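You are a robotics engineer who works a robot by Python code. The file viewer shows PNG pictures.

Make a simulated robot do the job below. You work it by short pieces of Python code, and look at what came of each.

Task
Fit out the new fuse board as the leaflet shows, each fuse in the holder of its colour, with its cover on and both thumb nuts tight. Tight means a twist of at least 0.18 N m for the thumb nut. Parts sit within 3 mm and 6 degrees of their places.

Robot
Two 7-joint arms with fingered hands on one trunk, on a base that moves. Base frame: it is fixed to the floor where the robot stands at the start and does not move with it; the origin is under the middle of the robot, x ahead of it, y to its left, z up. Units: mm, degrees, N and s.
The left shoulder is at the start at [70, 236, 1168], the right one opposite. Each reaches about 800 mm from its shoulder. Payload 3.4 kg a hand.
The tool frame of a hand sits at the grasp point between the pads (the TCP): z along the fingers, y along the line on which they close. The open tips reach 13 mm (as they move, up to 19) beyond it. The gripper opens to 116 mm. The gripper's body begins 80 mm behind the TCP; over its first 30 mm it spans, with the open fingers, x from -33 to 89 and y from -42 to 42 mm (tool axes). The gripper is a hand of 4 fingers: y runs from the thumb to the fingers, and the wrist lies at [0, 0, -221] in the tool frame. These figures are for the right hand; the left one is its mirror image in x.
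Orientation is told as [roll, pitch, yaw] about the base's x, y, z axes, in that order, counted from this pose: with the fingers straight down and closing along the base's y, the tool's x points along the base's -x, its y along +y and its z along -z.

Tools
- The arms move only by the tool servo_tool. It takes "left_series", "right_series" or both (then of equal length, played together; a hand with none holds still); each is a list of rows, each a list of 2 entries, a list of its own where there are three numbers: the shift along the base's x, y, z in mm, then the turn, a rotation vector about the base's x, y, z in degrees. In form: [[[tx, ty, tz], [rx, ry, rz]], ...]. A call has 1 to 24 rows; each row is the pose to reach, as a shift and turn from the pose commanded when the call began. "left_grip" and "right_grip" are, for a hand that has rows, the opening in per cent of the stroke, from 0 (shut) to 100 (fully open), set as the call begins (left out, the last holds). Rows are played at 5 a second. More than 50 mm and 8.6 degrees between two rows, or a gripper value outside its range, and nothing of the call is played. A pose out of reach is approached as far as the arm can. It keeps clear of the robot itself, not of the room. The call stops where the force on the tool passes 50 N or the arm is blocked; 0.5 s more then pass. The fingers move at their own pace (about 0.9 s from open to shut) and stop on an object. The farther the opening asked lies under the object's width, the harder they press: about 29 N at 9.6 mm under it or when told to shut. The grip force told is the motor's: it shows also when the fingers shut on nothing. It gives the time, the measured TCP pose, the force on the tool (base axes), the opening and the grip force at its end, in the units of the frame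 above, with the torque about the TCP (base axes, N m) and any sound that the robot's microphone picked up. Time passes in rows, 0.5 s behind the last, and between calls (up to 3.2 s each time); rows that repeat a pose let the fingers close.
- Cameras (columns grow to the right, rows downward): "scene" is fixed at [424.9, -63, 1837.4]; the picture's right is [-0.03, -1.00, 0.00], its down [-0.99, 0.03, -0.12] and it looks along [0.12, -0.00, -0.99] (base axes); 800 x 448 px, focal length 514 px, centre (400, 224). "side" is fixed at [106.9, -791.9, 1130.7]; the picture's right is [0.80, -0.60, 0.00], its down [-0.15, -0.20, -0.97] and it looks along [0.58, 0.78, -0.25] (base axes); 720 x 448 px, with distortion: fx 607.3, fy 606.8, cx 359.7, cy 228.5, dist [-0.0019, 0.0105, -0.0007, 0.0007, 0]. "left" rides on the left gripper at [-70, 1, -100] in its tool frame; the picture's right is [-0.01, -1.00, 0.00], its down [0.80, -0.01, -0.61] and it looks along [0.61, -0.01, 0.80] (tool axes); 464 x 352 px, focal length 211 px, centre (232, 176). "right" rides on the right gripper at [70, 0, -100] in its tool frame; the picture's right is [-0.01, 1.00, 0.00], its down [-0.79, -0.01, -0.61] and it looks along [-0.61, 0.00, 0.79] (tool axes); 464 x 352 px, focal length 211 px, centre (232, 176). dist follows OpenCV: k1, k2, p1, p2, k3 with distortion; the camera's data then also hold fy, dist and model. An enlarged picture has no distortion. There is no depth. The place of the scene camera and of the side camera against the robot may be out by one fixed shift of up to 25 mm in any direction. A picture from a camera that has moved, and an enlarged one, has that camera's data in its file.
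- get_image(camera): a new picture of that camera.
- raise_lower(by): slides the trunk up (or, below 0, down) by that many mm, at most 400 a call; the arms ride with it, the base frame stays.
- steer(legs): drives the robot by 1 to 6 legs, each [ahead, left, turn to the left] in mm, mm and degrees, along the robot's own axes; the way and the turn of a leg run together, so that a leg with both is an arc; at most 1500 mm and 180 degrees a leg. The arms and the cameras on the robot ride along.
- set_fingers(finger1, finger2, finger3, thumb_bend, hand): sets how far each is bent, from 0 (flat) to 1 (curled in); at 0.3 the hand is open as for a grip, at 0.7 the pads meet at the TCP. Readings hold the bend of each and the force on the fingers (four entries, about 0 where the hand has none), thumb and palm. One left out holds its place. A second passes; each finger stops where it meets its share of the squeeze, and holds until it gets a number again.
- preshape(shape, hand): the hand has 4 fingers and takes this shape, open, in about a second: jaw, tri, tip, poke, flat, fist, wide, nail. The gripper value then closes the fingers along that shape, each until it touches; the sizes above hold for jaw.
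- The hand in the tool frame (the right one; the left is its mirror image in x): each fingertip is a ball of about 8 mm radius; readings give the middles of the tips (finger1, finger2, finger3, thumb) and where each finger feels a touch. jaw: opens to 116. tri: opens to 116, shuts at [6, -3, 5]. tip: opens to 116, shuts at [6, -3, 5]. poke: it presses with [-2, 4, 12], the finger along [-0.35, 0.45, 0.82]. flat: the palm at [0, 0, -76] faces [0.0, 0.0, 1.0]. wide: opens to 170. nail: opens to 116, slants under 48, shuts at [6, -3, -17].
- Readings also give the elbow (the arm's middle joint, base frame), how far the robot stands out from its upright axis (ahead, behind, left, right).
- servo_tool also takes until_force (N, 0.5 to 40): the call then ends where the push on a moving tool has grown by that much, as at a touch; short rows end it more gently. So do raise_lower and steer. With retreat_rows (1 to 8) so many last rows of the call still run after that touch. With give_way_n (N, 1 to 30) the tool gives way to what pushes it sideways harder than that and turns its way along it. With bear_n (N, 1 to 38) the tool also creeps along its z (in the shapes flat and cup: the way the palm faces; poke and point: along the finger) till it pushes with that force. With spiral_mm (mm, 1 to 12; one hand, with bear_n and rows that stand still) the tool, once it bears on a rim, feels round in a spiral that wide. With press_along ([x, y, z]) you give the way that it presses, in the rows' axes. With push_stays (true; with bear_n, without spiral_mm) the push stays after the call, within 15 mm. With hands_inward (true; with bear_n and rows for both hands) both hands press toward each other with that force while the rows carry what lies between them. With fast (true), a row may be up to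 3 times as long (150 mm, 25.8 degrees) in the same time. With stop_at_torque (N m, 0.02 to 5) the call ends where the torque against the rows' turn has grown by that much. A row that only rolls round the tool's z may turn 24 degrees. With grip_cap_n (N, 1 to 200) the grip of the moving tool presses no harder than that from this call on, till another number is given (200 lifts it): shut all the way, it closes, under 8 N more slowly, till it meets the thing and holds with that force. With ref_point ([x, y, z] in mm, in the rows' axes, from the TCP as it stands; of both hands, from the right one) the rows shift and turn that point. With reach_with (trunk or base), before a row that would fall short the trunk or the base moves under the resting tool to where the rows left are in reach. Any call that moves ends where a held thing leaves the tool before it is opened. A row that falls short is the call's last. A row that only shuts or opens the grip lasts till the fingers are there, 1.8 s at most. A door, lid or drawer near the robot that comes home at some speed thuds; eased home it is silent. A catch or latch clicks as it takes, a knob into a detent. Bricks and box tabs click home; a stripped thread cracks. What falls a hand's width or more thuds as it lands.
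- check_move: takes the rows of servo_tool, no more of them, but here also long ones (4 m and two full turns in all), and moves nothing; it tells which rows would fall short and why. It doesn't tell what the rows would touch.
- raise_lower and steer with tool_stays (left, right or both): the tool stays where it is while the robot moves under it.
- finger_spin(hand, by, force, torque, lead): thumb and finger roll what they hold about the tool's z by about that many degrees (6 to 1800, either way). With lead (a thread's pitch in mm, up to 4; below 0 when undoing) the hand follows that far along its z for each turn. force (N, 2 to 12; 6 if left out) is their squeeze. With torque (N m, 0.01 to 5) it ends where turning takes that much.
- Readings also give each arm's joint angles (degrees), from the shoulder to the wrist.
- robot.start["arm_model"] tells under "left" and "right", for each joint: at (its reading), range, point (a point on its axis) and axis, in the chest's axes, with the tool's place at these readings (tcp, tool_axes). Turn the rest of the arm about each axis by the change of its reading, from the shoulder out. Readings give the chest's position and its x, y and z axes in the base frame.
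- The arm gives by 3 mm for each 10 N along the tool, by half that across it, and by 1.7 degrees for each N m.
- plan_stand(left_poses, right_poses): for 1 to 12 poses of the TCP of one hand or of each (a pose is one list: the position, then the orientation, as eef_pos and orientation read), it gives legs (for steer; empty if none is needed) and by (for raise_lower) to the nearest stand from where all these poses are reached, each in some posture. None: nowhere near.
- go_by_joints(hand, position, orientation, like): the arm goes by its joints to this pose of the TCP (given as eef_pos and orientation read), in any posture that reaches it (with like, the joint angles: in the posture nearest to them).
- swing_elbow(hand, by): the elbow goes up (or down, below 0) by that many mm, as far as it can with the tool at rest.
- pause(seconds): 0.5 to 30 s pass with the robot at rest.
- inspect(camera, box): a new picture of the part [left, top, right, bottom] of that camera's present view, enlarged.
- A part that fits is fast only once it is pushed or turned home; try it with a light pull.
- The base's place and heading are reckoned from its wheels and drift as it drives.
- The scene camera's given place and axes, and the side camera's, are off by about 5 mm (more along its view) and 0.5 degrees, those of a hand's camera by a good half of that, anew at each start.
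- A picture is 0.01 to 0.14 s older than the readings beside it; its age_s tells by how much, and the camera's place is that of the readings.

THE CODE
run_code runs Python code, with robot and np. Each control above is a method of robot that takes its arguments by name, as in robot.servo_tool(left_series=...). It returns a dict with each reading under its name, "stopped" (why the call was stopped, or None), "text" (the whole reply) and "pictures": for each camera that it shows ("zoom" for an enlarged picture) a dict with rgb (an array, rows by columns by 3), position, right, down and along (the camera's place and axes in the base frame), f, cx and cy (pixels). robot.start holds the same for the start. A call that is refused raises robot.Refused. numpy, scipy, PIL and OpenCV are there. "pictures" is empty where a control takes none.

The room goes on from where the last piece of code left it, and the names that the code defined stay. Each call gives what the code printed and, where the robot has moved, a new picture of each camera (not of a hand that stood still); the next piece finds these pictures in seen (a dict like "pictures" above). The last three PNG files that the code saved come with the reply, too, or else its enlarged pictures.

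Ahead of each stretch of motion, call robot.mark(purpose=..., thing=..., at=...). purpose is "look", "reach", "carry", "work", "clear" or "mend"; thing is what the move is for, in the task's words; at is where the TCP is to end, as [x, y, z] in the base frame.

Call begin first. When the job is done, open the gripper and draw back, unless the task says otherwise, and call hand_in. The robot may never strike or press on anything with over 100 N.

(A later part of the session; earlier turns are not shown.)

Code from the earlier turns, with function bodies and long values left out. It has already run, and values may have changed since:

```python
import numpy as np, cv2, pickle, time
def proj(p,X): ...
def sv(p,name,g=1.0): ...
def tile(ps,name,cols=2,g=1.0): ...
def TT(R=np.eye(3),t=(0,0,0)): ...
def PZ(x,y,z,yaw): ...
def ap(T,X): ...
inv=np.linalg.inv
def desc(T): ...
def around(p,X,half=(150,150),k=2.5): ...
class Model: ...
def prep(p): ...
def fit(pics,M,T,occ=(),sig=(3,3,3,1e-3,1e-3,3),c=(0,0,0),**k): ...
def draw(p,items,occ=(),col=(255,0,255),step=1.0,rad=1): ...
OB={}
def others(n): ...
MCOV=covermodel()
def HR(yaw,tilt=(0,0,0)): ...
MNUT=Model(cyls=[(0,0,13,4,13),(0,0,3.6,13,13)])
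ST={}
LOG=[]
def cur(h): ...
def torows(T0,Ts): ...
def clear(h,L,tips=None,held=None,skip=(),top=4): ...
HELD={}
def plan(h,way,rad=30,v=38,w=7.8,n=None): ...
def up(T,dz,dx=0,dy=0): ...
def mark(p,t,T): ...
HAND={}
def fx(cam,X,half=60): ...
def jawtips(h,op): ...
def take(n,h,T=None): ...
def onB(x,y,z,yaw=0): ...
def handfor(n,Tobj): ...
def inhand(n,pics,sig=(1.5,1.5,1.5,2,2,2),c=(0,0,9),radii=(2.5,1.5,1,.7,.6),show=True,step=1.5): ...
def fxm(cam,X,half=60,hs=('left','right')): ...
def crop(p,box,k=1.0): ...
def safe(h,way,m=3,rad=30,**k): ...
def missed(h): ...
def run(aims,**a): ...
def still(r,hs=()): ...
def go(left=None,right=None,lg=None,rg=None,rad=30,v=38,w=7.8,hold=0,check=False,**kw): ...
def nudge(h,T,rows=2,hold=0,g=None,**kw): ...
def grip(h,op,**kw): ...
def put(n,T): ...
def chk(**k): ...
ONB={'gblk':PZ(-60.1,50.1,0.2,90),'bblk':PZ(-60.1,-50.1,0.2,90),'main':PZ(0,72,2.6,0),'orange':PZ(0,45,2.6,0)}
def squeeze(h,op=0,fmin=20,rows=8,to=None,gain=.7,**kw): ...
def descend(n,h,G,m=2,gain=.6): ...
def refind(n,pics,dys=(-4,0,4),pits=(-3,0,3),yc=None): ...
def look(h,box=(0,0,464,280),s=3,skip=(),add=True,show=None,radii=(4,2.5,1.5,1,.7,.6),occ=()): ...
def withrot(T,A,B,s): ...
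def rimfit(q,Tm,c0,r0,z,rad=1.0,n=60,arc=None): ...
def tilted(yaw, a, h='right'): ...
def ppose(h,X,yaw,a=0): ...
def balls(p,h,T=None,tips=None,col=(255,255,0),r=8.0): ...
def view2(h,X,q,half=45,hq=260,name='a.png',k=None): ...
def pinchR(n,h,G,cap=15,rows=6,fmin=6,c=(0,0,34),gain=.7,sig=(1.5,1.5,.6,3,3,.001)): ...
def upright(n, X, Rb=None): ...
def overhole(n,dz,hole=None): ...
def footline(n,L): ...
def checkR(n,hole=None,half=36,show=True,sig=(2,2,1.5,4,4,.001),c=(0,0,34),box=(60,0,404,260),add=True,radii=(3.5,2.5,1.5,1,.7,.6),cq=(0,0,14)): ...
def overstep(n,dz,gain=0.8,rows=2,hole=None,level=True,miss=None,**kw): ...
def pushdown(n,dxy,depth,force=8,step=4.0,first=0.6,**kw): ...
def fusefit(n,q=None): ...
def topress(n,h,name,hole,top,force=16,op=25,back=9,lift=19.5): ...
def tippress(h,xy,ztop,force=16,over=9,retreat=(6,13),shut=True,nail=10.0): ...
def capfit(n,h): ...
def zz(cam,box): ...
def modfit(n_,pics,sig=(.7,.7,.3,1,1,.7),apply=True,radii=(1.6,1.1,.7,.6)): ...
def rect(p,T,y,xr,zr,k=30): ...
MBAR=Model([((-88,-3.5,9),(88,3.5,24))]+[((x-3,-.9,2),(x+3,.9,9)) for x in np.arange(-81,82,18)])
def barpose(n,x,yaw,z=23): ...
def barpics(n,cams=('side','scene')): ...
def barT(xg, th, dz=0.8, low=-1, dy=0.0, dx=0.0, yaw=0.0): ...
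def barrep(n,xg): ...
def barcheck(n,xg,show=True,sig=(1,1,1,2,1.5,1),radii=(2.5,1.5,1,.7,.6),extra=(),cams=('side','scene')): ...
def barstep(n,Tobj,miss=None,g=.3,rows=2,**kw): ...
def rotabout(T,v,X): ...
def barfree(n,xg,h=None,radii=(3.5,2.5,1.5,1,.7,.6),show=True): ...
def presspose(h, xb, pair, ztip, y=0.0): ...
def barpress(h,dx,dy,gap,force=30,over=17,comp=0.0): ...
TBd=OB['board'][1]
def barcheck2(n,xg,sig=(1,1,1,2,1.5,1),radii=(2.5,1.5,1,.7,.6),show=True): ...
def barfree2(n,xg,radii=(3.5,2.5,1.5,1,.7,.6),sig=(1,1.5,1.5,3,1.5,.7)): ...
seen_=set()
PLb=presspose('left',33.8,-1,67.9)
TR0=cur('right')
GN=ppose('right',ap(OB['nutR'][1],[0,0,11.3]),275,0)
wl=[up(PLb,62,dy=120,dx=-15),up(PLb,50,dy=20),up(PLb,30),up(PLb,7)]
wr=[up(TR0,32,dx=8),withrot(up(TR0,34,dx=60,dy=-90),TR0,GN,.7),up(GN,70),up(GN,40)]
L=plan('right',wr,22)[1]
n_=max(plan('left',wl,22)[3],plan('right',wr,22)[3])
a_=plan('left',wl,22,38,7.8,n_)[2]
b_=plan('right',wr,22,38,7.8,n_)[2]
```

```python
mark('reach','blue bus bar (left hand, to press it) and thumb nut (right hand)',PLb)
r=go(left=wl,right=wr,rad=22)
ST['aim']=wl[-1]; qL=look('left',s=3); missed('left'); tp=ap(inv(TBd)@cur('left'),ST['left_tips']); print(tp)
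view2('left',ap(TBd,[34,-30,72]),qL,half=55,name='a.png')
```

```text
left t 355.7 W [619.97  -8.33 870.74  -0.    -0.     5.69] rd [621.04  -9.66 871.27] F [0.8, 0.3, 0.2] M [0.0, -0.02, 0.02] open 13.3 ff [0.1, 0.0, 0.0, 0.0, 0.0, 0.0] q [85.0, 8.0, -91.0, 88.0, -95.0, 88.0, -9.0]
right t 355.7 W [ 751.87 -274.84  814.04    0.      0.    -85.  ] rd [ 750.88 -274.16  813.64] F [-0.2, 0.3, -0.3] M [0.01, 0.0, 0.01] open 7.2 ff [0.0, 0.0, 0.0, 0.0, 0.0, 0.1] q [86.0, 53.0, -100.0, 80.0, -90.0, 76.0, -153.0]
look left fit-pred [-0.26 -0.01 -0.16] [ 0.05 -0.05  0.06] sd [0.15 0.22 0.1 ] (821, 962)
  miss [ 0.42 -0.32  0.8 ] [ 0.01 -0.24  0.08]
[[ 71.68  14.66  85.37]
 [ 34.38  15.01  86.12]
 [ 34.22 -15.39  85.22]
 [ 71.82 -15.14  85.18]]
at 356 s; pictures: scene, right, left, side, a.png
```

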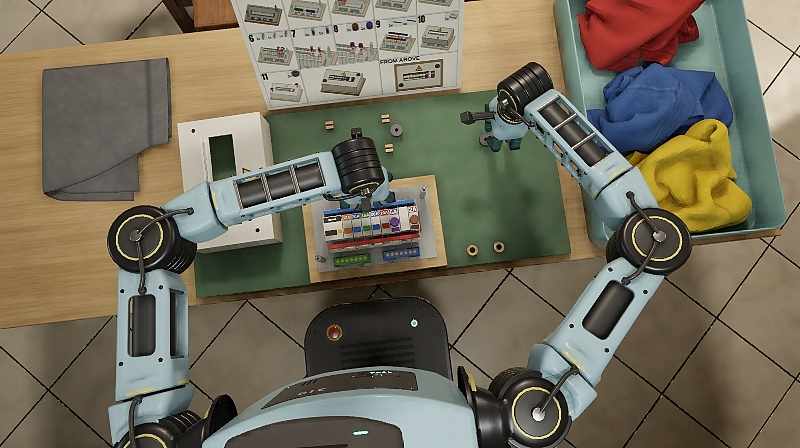

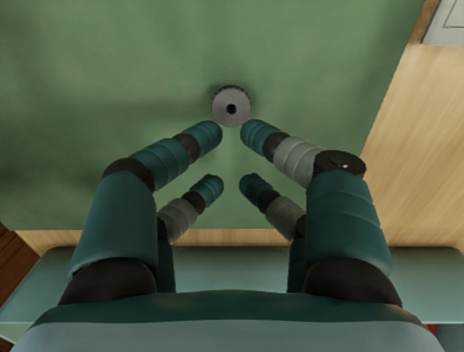

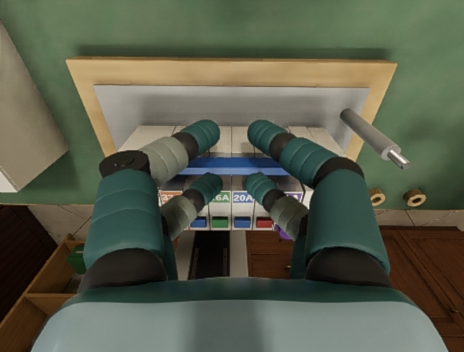

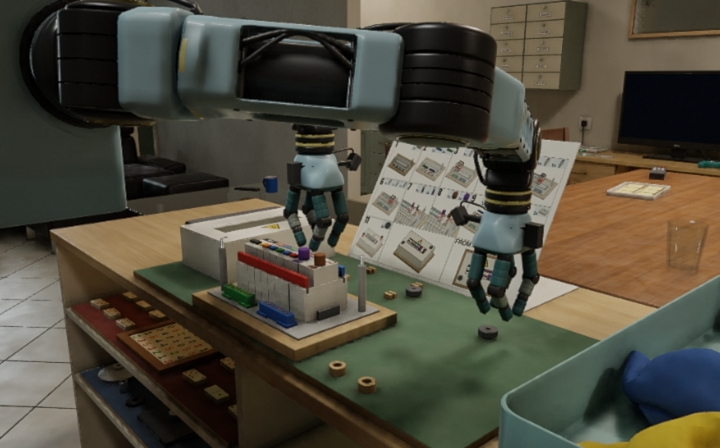

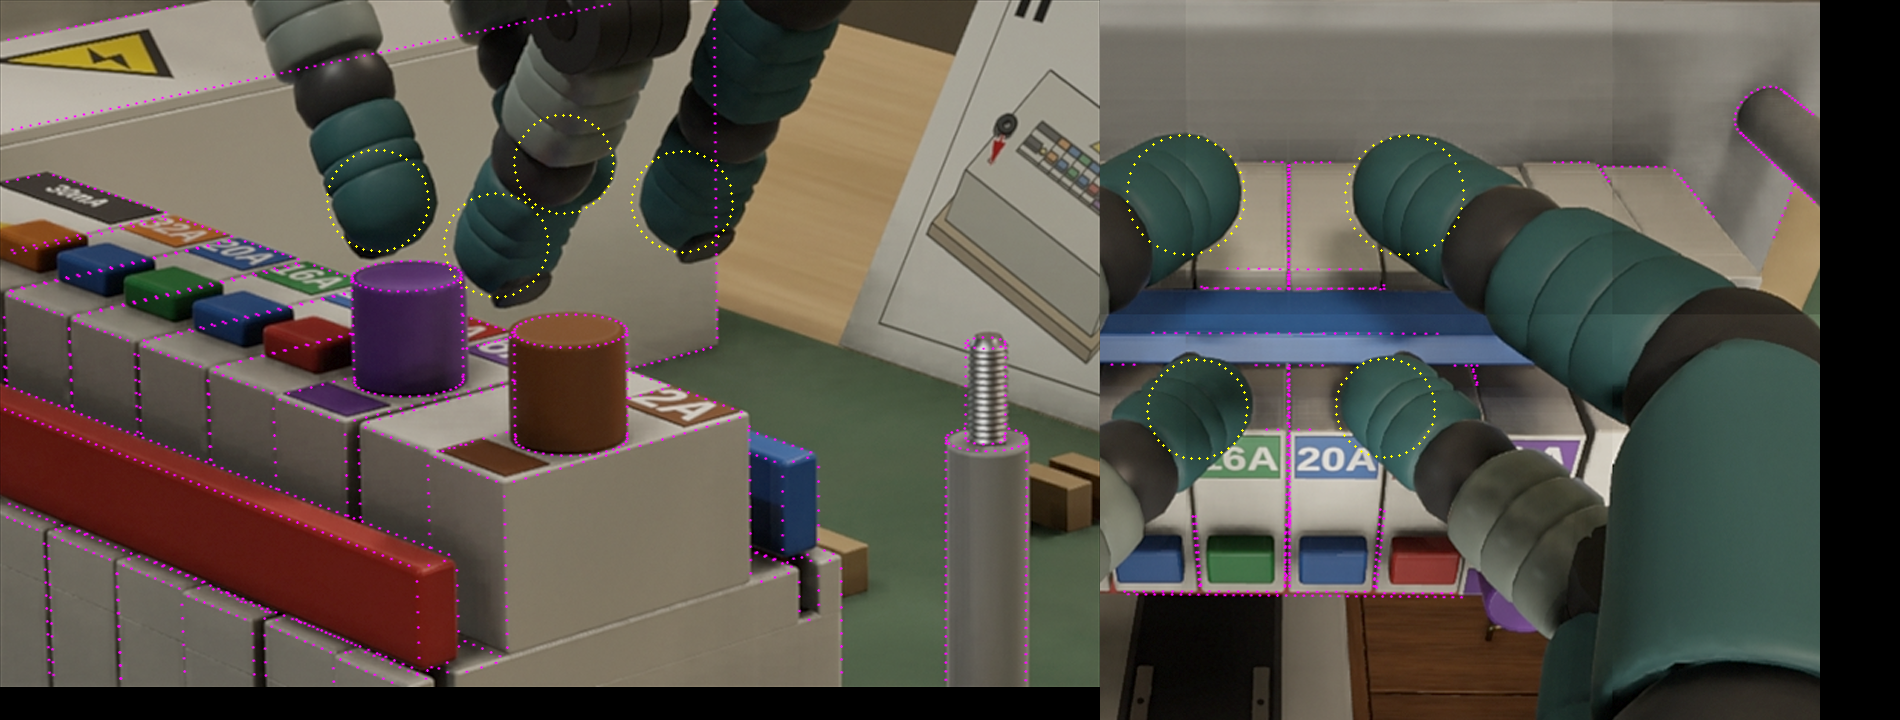

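```python
mark('work','blue bus bar',up(cur('left'),-9))
r=barpress('left',-0.4,0.2,7.6,force=30,over=20,comp=0.0)
qL=look('left',s=3,add=False); print(ap(inv(TBd)@cur('left'),ST['left_tips']))
OB['bbar'][1]=barT(33.6,0,dz=0.4,low=1)
ps_=[fxm('side',ap(TBd,[34,-75,60]),30),fxm('scene',ap(TBd,[34,-60,60]),45),fxm('scene',ap(TBd,[34,60,60]),45)]
for p in ps_: prep(p)
T,sd,info=fit([qL]+ps_,MBAR,OB['bbar'][1],others('bbar'),sig=(.7,1,1,2,.5,.4),c=(0,0,9),radii=(1.6,1,.7,.6),step=1.5); OB['bbar'][1]=T; barrep('bbar',33.7); print(info)
its=[tuple(v) for v in OB.values()]
tile([ps_[0],draw(ps_[0],its,step=2)],'a.png',g=.7)
```

```text
left t 358.2 W [621.02  -9.15 862.25  -0.21   0.5    5.88] rd [621.75 -10.07 862.17] F [1.4, -0.6, 6.1] M [-0.02, 0.1, 0.04] open 12.2 ff [0.0, 3.8, 2.4, 0.1, 0.0, 0.0] q [84.0, 7.0, -91.0, 87.0, -96.0, 87.0, -9.0]
   >> heard: snap | stopped in row 10 (left hand): the force on the tool changed by as much as was asked; the commanded pose now lies on the row's line, as far along as the tool got
topped in row 10 (left hand): the force on the tool changed by as much as was asked; the commanded pose now lies on the row's line, as far along as the tool got
look left fit-pred [-1.23 -0.92  0.11] [-0.03 -0.2  -0.04] sd [0.14 0.21 0.09] (870, 951)
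[[ 70.88  13.32  75.95]
 [ 33.49  11.32  76.35]
 [ 33.46 -16.78  76.28]
 [ 71.06 -16.49  75.88]]
teeth x-groove [ 0.19  0.12  0.05 -0.03 -0.1  -0.17 -0.24 -0.31 -0.38 -0.45]
teeth z-mouth [-6.5 -6.3 -6.  -5.8 -5.6 -5.4 -5.2 -5.  -4.8 -4.6]
ends [[33.96, -87.43, 51.8], [33.27, 88.55, 53.85]] roll(top to +x) 0.34
[(45, 58, 0.22), (37, 39, 0.17), (81, 105, 0.24), (86, 115, 0.05)]
at 358 s; pictures: scene, left, side, a.png
```

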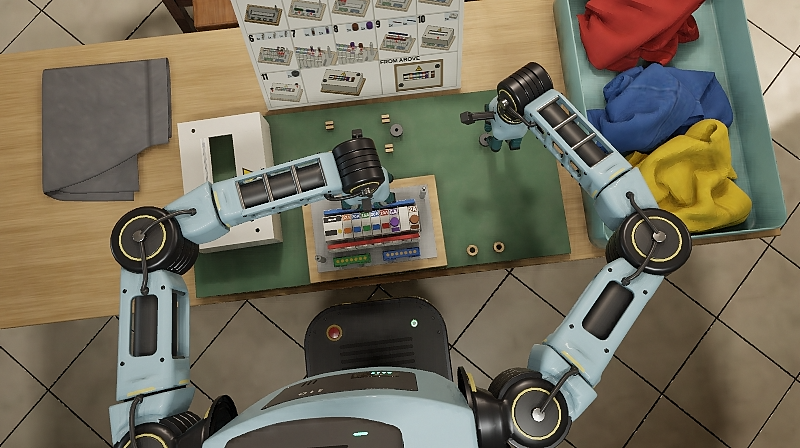

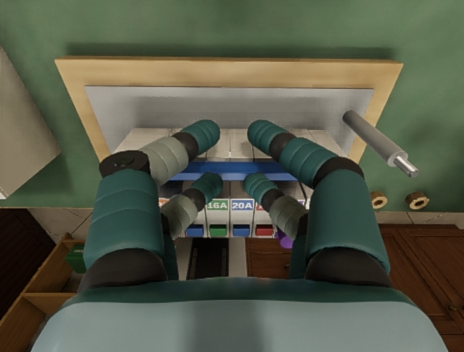

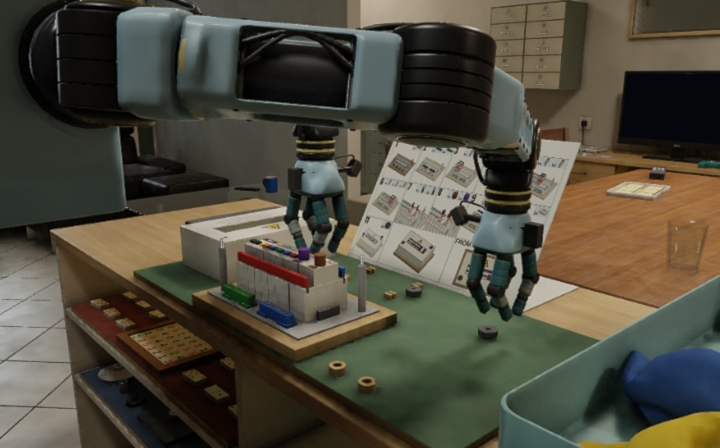

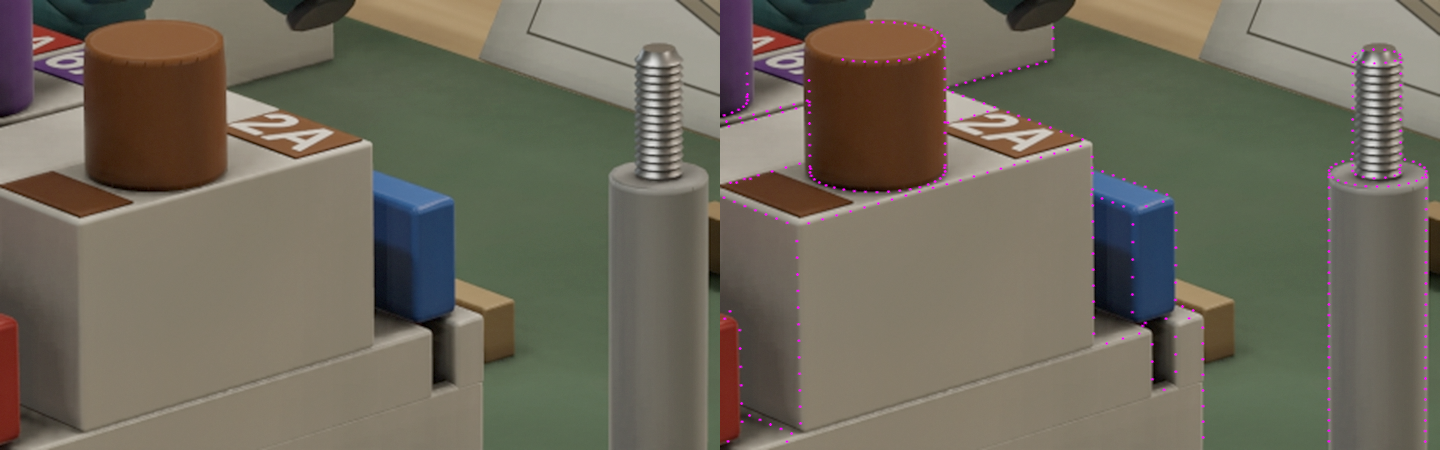

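```python
OB['bbar'][1]=barT(33.7,0,dz=0.4,low=1,dy=0.3); ONB['bbar']=inv(TBd)@OB['bbar'][1]
Tc=OB['cover'][1]; print(desc(Tc))
T0=cur('left')
mark('clear','blue bus bar',up(T0,40))
r=go(left=[up(T0,42,dx=2)])
T0=cur('left')
HC=TT(HR(desc(Tc)[5]+90),ap(Tc,[0,0,77.6+36]))
wl=[up(T0,6,dy=60),up(HC,30,dy=-70),HC]
safe('left',wl,tips=jawtips('left',116),m=3,skip=['mat']); chk(left=wl)
mark('reach','cover',up(HC,-50))
r=go(left=wl,lg=116)
r=still(robot.preshape(shape='wide',hand='left'),['left']); print(r['left_fingertips'],r['left_bend'])
qL=look('left',s=3,box=(0,0,464,300)); missed('left')
its=[tuple(v) for v in OB.values()]
sv(draw(balls(qL,'left'),its,step=2),'a.png',.9)
p=fx('side',ap(cur('left'),[0,0,-10]),110); sv(crop(draw(balls(p,'left'),its,step=2),(0,0,720,450),1.8) if False else draw(balls(crop(p,(0,0,720,450),2),'left'),its,step=2),'b.png',.8)
```

```text
[664.97 271.77 758.26   0.     0.   -83.36]
left t 359.6 W [621.79 -10.07 904.36  -0.26   0.3    5.84] rd [621.64 -11.56 901.27] F [0.2, 0.1, -0.4] M [0.0, -0.01, 0.01] open 13.9 ff [0.0, 0.0, 0.0, 0.0, 0.0, 0.0] q [88.0, 7.0, -88.0, 88.0, -93.0, 91.0, -9.0]
clear [(23.5, 'cover', 'f1', 1.0), (34.5, 'main', 'f2', 0.0), (34.7, 'capB', 'f3', 0.0), (35.2, 'blank', 'f3', 0.0)]
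every row is in reach
left t 362.0 W [664.97 271.77 871.86   0.     0.     6.64] rd [663.91 272.44 871.14] F [0.2, 0.8, -0.6] M [0.01, -0.03, 0.01] open 115.0 ff [0.0, 0.0, 0.0, 0.0, 0.0, 0.0] q [84.0, 50.0, -88.0, 98.0, -95.0, 88.0, -41.0]
left t 362.9 W [664.97 271.77 871.86   0.     0.     6.64] rd [663.81 272.04 871.14] F [-0.2, 1.3, -0.3] M [0.0, -0.01, -0.06] open 169.3 ff [0.0, 0.0, 0.1, 0.1, 0.0, 0.1] q [84.0, 50.0, -88.0, 98.0, -95.0, 88.0, -41.0]
[[-20.0, 93.5, -12.8], [18.5, 93.6, -11.7], [19.3, -92.7, -13.1], [-18.8, -93.8, -12.9]] [0.0, 0.0, 0.0, 0.0]
look left fit-pred [-0.69 -0.34 -1.17] [-0.    0.24  0.12] sd [0.14 0.32 0.16] (534, 670)
  miss [-1.56  0.18 -1.83] [ 0.47  0.05 -0.27]
at 363 s; pictures: scene, left, side, a.png, b.png
```

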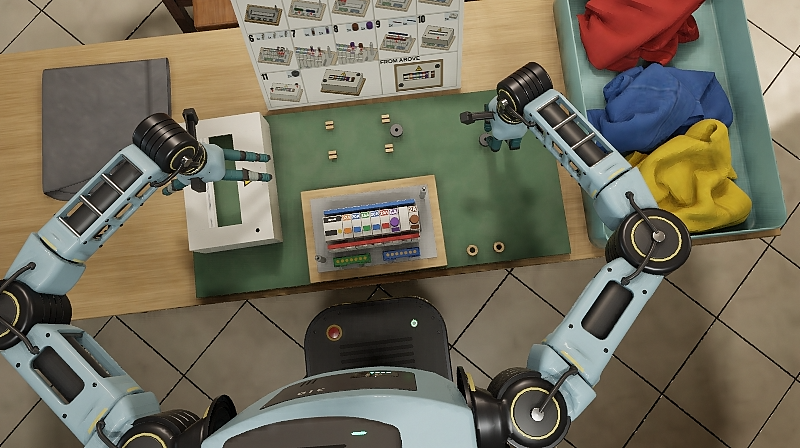

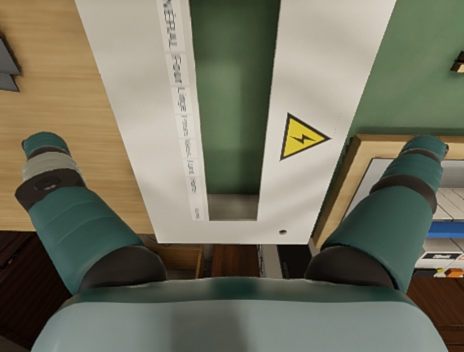

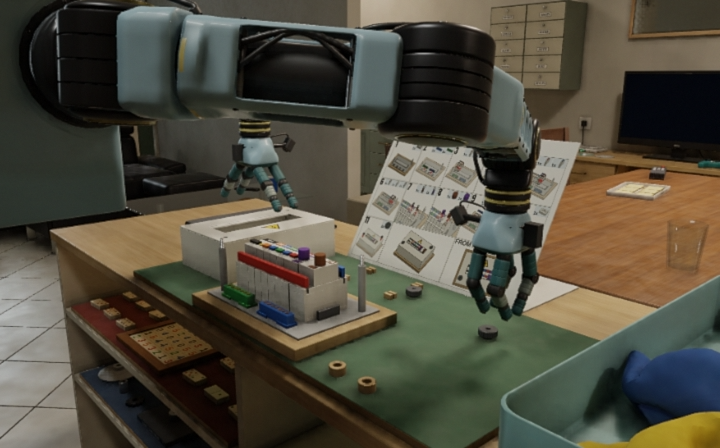

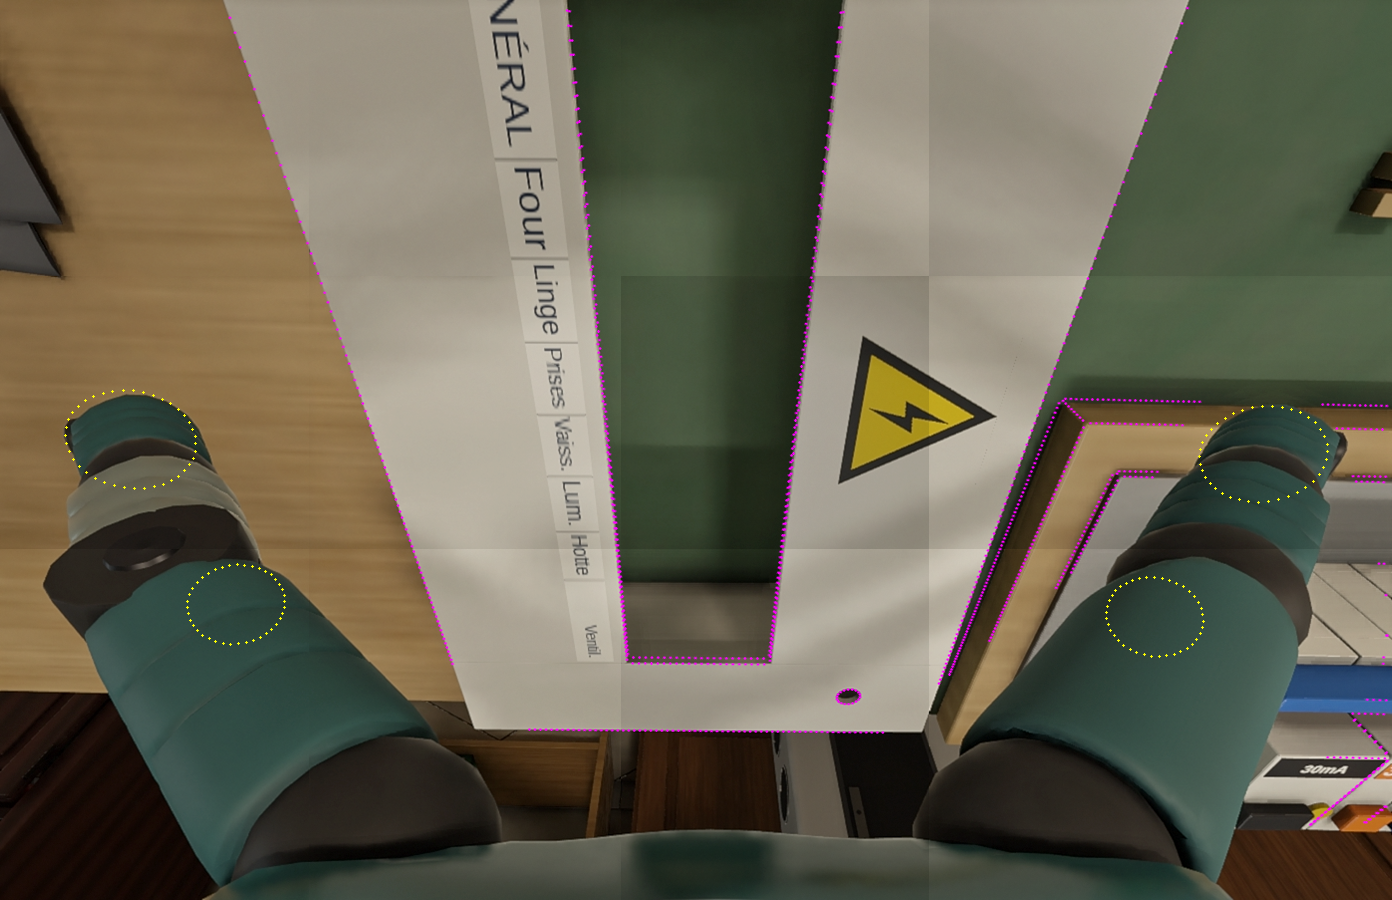

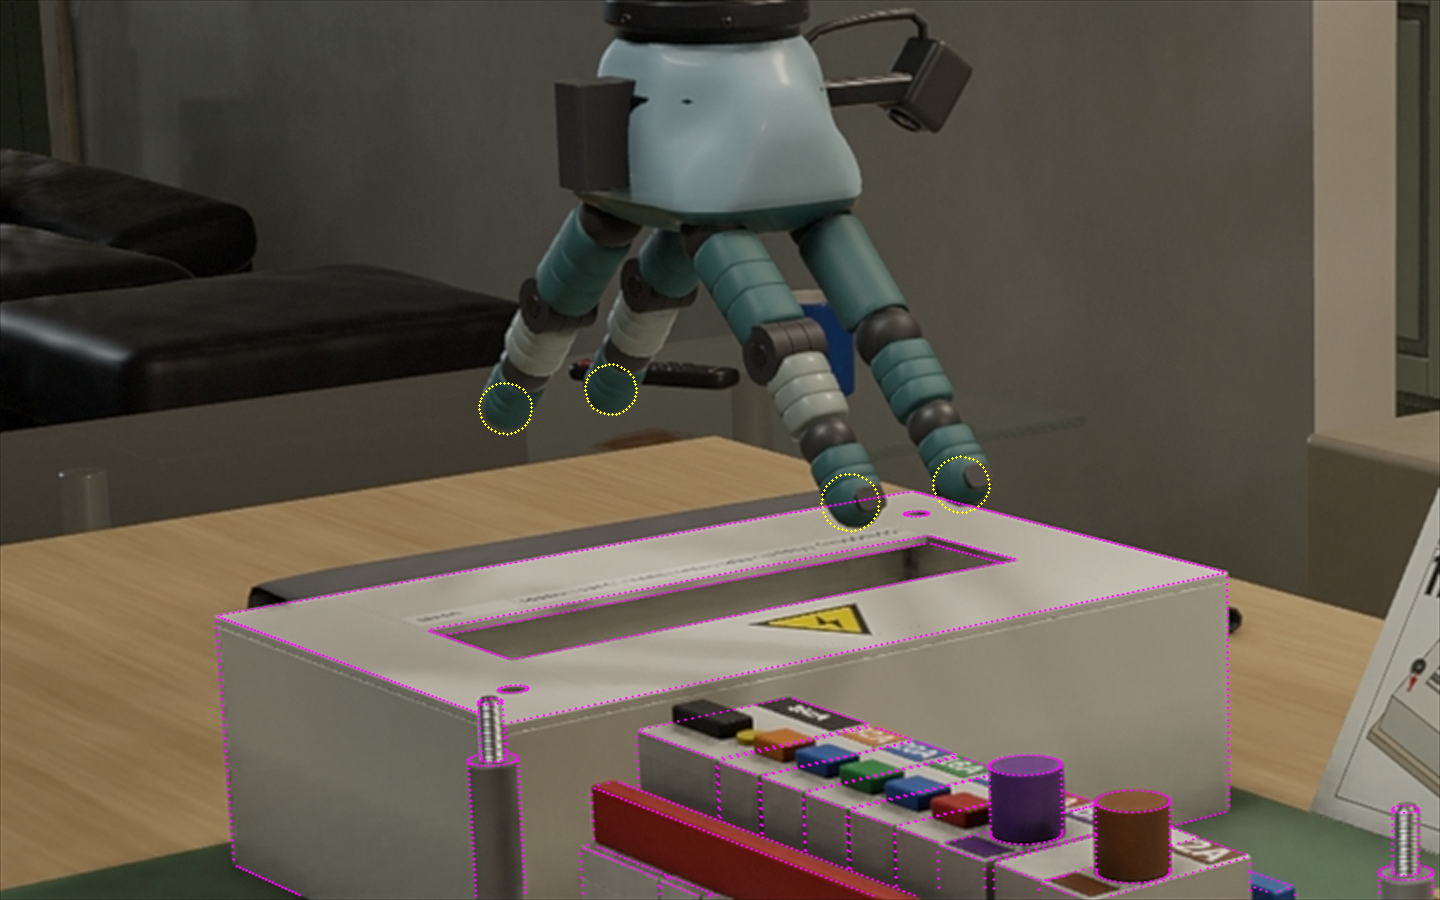

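```python
Th=cur('left'); p=fx('side',ap(Th,[19,-65,-45]),45)
def rectY(p,T,x,yr,zr,k=10):
    ys=np.arange(yr[0],yr[1],1/k); zs=np.arange(zr[0],zr[1],1/k); Yg,Zg=np.meshgrid(ys,zs)
    uv=proj(p,ap(T,np.c_[np.full(Yg.size,x),-Yg.ravel(),Zg.ravel()])).astype('float32')
    im=cv2.remap(p['rgb'],uv[:,0].reshape(Yg.shape),uv[:,1].reshape(Yg.shape),cv2.INTER_CUBIC); im=(255*(im/255.)**.6).astype('uint8').copy()
    for y in range(int(yr[0]),int(yr[1]),10):
        u=int((y-yr[0])*k); cv2.putText(im,str(y),(u-8,14),0,.45,(255,255,0))
        for z in range(int(zr[0]),int(zr[1]),10): cv2.circle(im,(u,int((z-zr[0])*k)),2,(255,255,0),-1)
    for z in range(int(zr[0]),int(zr[1]),10): cv2.putText(im,str(z),(2,int((z-zr[0])*k)+4),0,.45,(255,255,0))
    return im
tile([rectY(p,Th,19,(10,110),(-90,10),9)],'a.png')
pics=[fxm('scene',ap(Tc,[x,y,77]),66) for x,y in((40,-80),(40,80),(-40,-80))]+[fxm('side',ap(Tc,[0,y,60]),66) for y in(-80,80)]
for p in pics: prep(p)
T,sd,info=fit(pics,MCOV,Tc,others('cover'),sig=(1,1,.3,.1,.1,.5),c=(0,0,70),radii=(1.6,1,.7,.6),step=2.5); print(desc(T),sd,info)
```

```text
[664.97 272.12 758.13   0.04   0.2  -83.41] [0.03 0.04 0.03 0.02 0.02 0.02] [(375, 441, 0.08), (210, 233, 0.12), (317, 368, 0.06), (518, 542, 0.11), (476, 491, 0.12)]
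at 363 s; pictures: a.png
```

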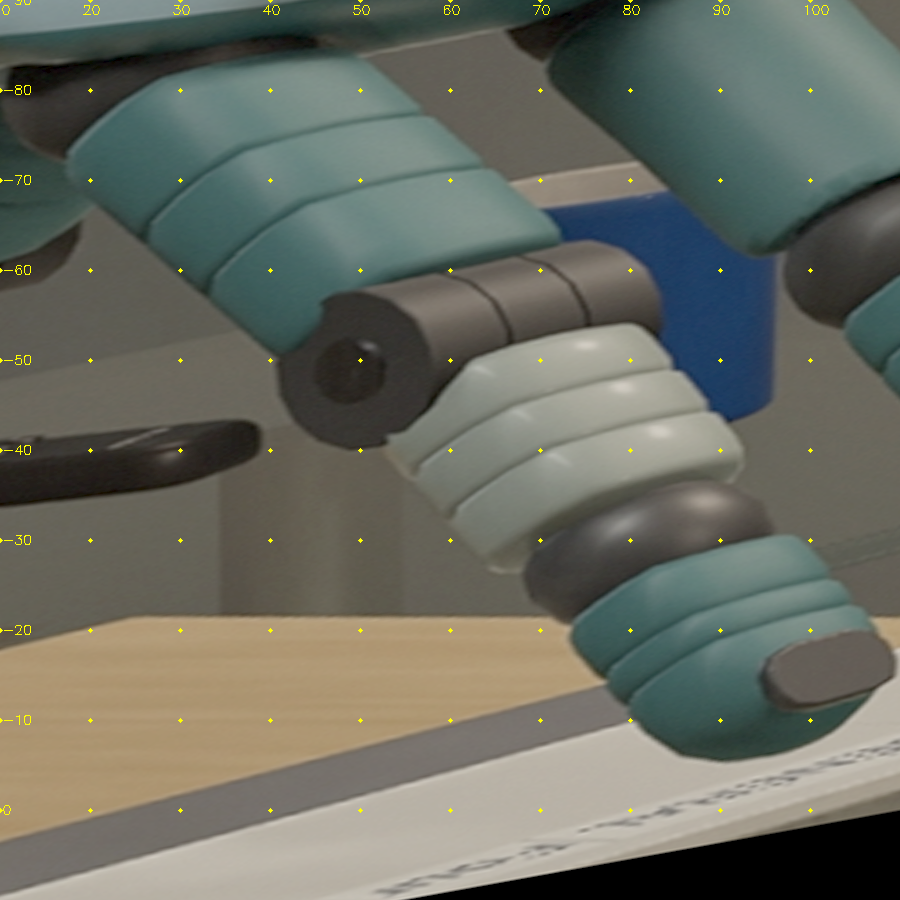

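```python
OB['cover'][1]=Tc=PZ(664.97,272.0,758.15,-83.4)
qL=look('left',s=3,box=(0,0,464,300)); ST['aim']=HC; missed('left')
GC=TT(HR(desc(Tc)[5]+90),ap(Tc,[0,0,77.6-12.7+1.0]))
e_=cur('left')[:3,3]-HC[:3,3]; GC2=TT(t=e_*.35)@GC
r=go(left=[up(GC2,22),GC2],v=16,until_force=6); ST['aim']=GC
qL=look('left',s=3,box=(0,0,464,300)); missed('left'); print(ap(inv(Tc)@cur('left'),ST['left_tips']))
its=[tuple(v) for v in OB.values()]
sv(draw(balls(qL,'left'),its,step=2),'a.png',.9)
```

```text
look left fit-pred [-0.54 -0.05 -1.23] [-0.06  0.27  0.11] sd [0.14 0.32 0.16] (516, 669)
  miss [-1.41  0.47 -1.89] [ 0.42  0.07 -0.28]
left t 365.2 W [664.48 272.16 823.39   0.     0.     6.6 ] rd [664.62 272.43 825.54] F [-0.2, 0.1, 0.8] M [-0.01, 0.0, 0.04] open 169.1 ff [0.0, 0.0, 0.1, 0.0, 0.1, 0.1] q [79.0, 50.0, -90.0, 96.0, -98.0, 82.0, -41.0]
look left fit-pred [-0.68 -0.7  -1.2 ] [-0.05 -0.11 -0.03] sd [0.21 0.43 0.27] (249, 309)
  miss [0.41 1.3  0.23] [-0.2  -0.48  0.03]
[[-94.81  20.41  78.68]
 [-95.2  -18.9   79.37]
 [ 91.4  -18.8   79.48]
 [ 93.08  18.9   80.48]]
at 365 s; pictures: scene, left, side, a.png
```

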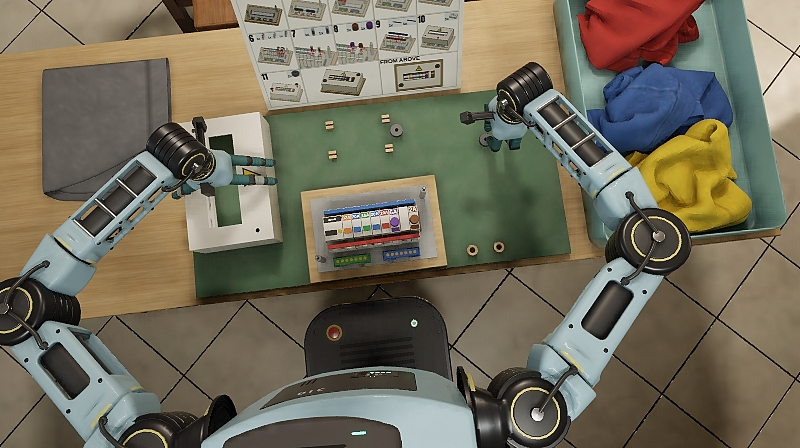

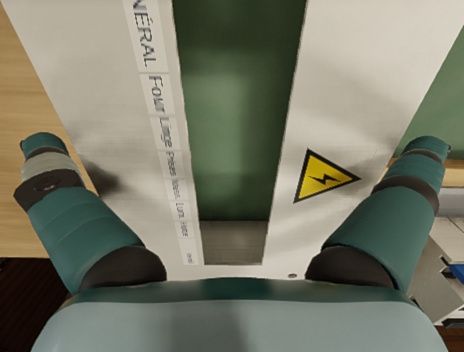

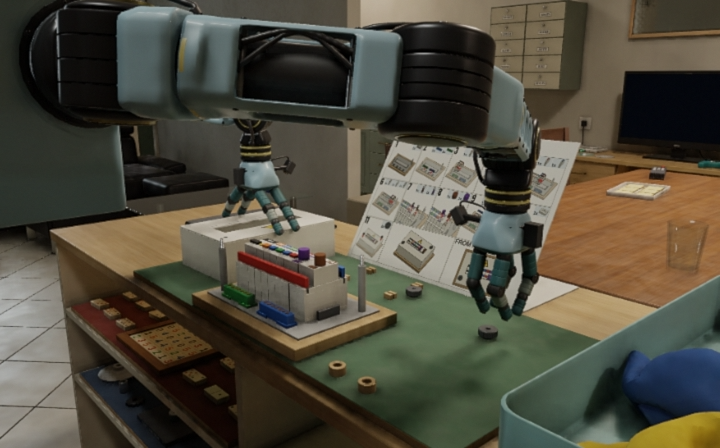

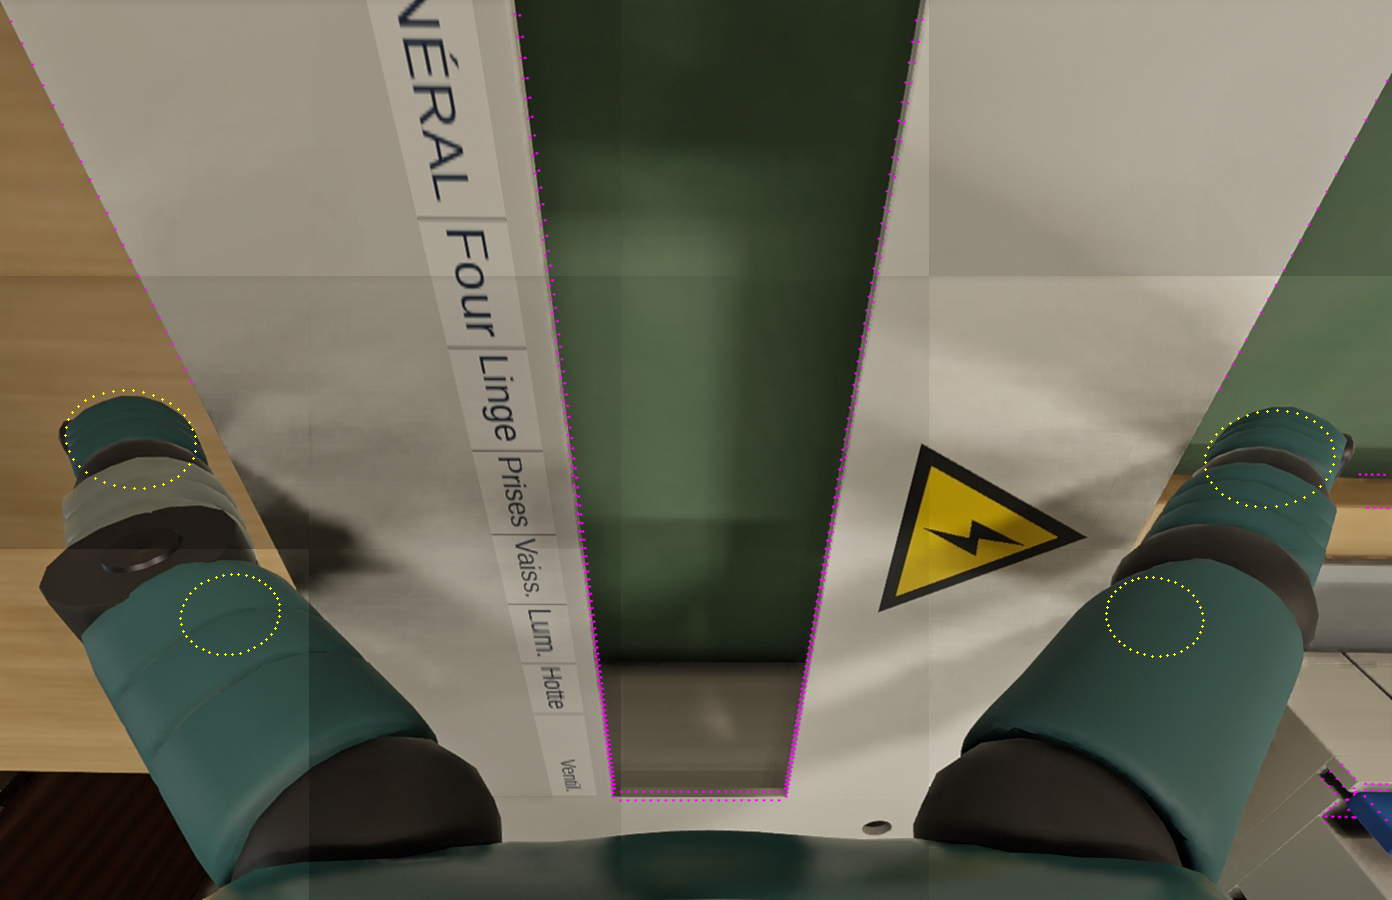

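```python
import inspect as _i
print(desc(cur('left')), desc(cur('right')))
print(HELD, HAND)
print(ST.keys() if isinstance(ST,dict) else ST)
```

```text
[ 665.38  273.3   824.28 -179.75    0.45 -173.37] [ 751.87 -274.84  814.04  180.      0.     95.  ]
{} {}
dict_keys(['r', 'left_rd', 'left_N', 'left_fit', 'left_tips', 'left_q', 'right_rd', 'right_N', 'right_fit', 'right_tips', 'right_q', 'left_pic', 'right_pic', 'aim', 'q', 'dz', 'ps'])
at 365 s; pictures: none, as the robot has not moved
```

```python
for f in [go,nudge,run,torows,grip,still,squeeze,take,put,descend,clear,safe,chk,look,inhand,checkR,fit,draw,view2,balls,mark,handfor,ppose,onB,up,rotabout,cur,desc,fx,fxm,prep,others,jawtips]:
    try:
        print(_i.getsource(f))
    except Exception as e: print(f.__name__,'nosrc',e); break
ps={c:robot.get_image(camera=c)['pictures'][c] for c in ['scene','side','left']}
from PIL import Image
Image.fromarray(ps['side']['rgb']).resize((1440,896)).save('a.png')
Image.fromarray(ps['left']['rgb']).resize((1392,1056)).save('b.png')
Image.fromarray(ps['scene']['rgb']).resize((1600,896)).save('c.png')
print(ST['left_rd'])
```

```text
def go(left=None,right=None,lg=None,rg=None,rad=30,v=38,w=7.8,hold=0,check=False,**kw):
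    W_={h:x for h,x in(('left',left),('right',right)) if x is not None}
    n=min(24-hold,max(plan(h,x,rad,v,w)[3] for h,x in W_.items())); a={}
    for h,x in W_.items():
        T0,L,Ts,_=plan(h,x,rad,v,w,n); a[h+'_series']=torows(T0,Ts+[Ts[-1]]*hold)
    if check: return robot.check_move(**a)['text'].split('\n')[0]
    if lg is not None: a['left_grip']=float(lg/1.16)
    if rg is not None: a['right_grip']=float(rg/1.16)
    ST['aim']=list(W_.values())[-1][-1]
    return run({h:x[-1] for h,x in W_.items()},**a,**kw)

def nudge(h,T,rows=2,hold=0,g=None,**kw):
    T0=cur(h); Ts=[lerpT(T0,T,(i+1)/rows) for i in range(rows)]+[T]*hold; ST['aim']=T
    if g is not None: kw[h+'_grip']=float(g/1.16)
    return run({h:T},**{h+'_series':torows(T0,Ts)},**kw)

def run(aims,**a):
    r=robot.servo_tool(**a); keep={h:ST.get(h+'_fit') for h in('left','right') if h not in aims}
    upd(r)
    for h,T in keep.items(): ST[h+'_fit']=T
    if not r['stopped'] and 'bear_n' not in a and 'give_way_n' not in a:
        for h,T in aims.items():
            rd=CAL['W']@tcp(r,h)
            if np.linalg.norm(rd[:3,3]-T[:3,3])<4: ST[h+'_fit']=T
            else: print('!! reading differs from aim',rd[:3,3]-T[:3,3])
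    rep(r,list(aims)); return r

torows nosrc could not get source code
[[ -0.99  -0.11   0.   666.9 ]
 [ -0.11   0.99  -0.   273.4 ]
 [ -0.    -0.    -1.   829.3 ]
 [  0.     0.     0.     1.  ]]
at 365 s; pictures: a.png, b.png, c.png
```

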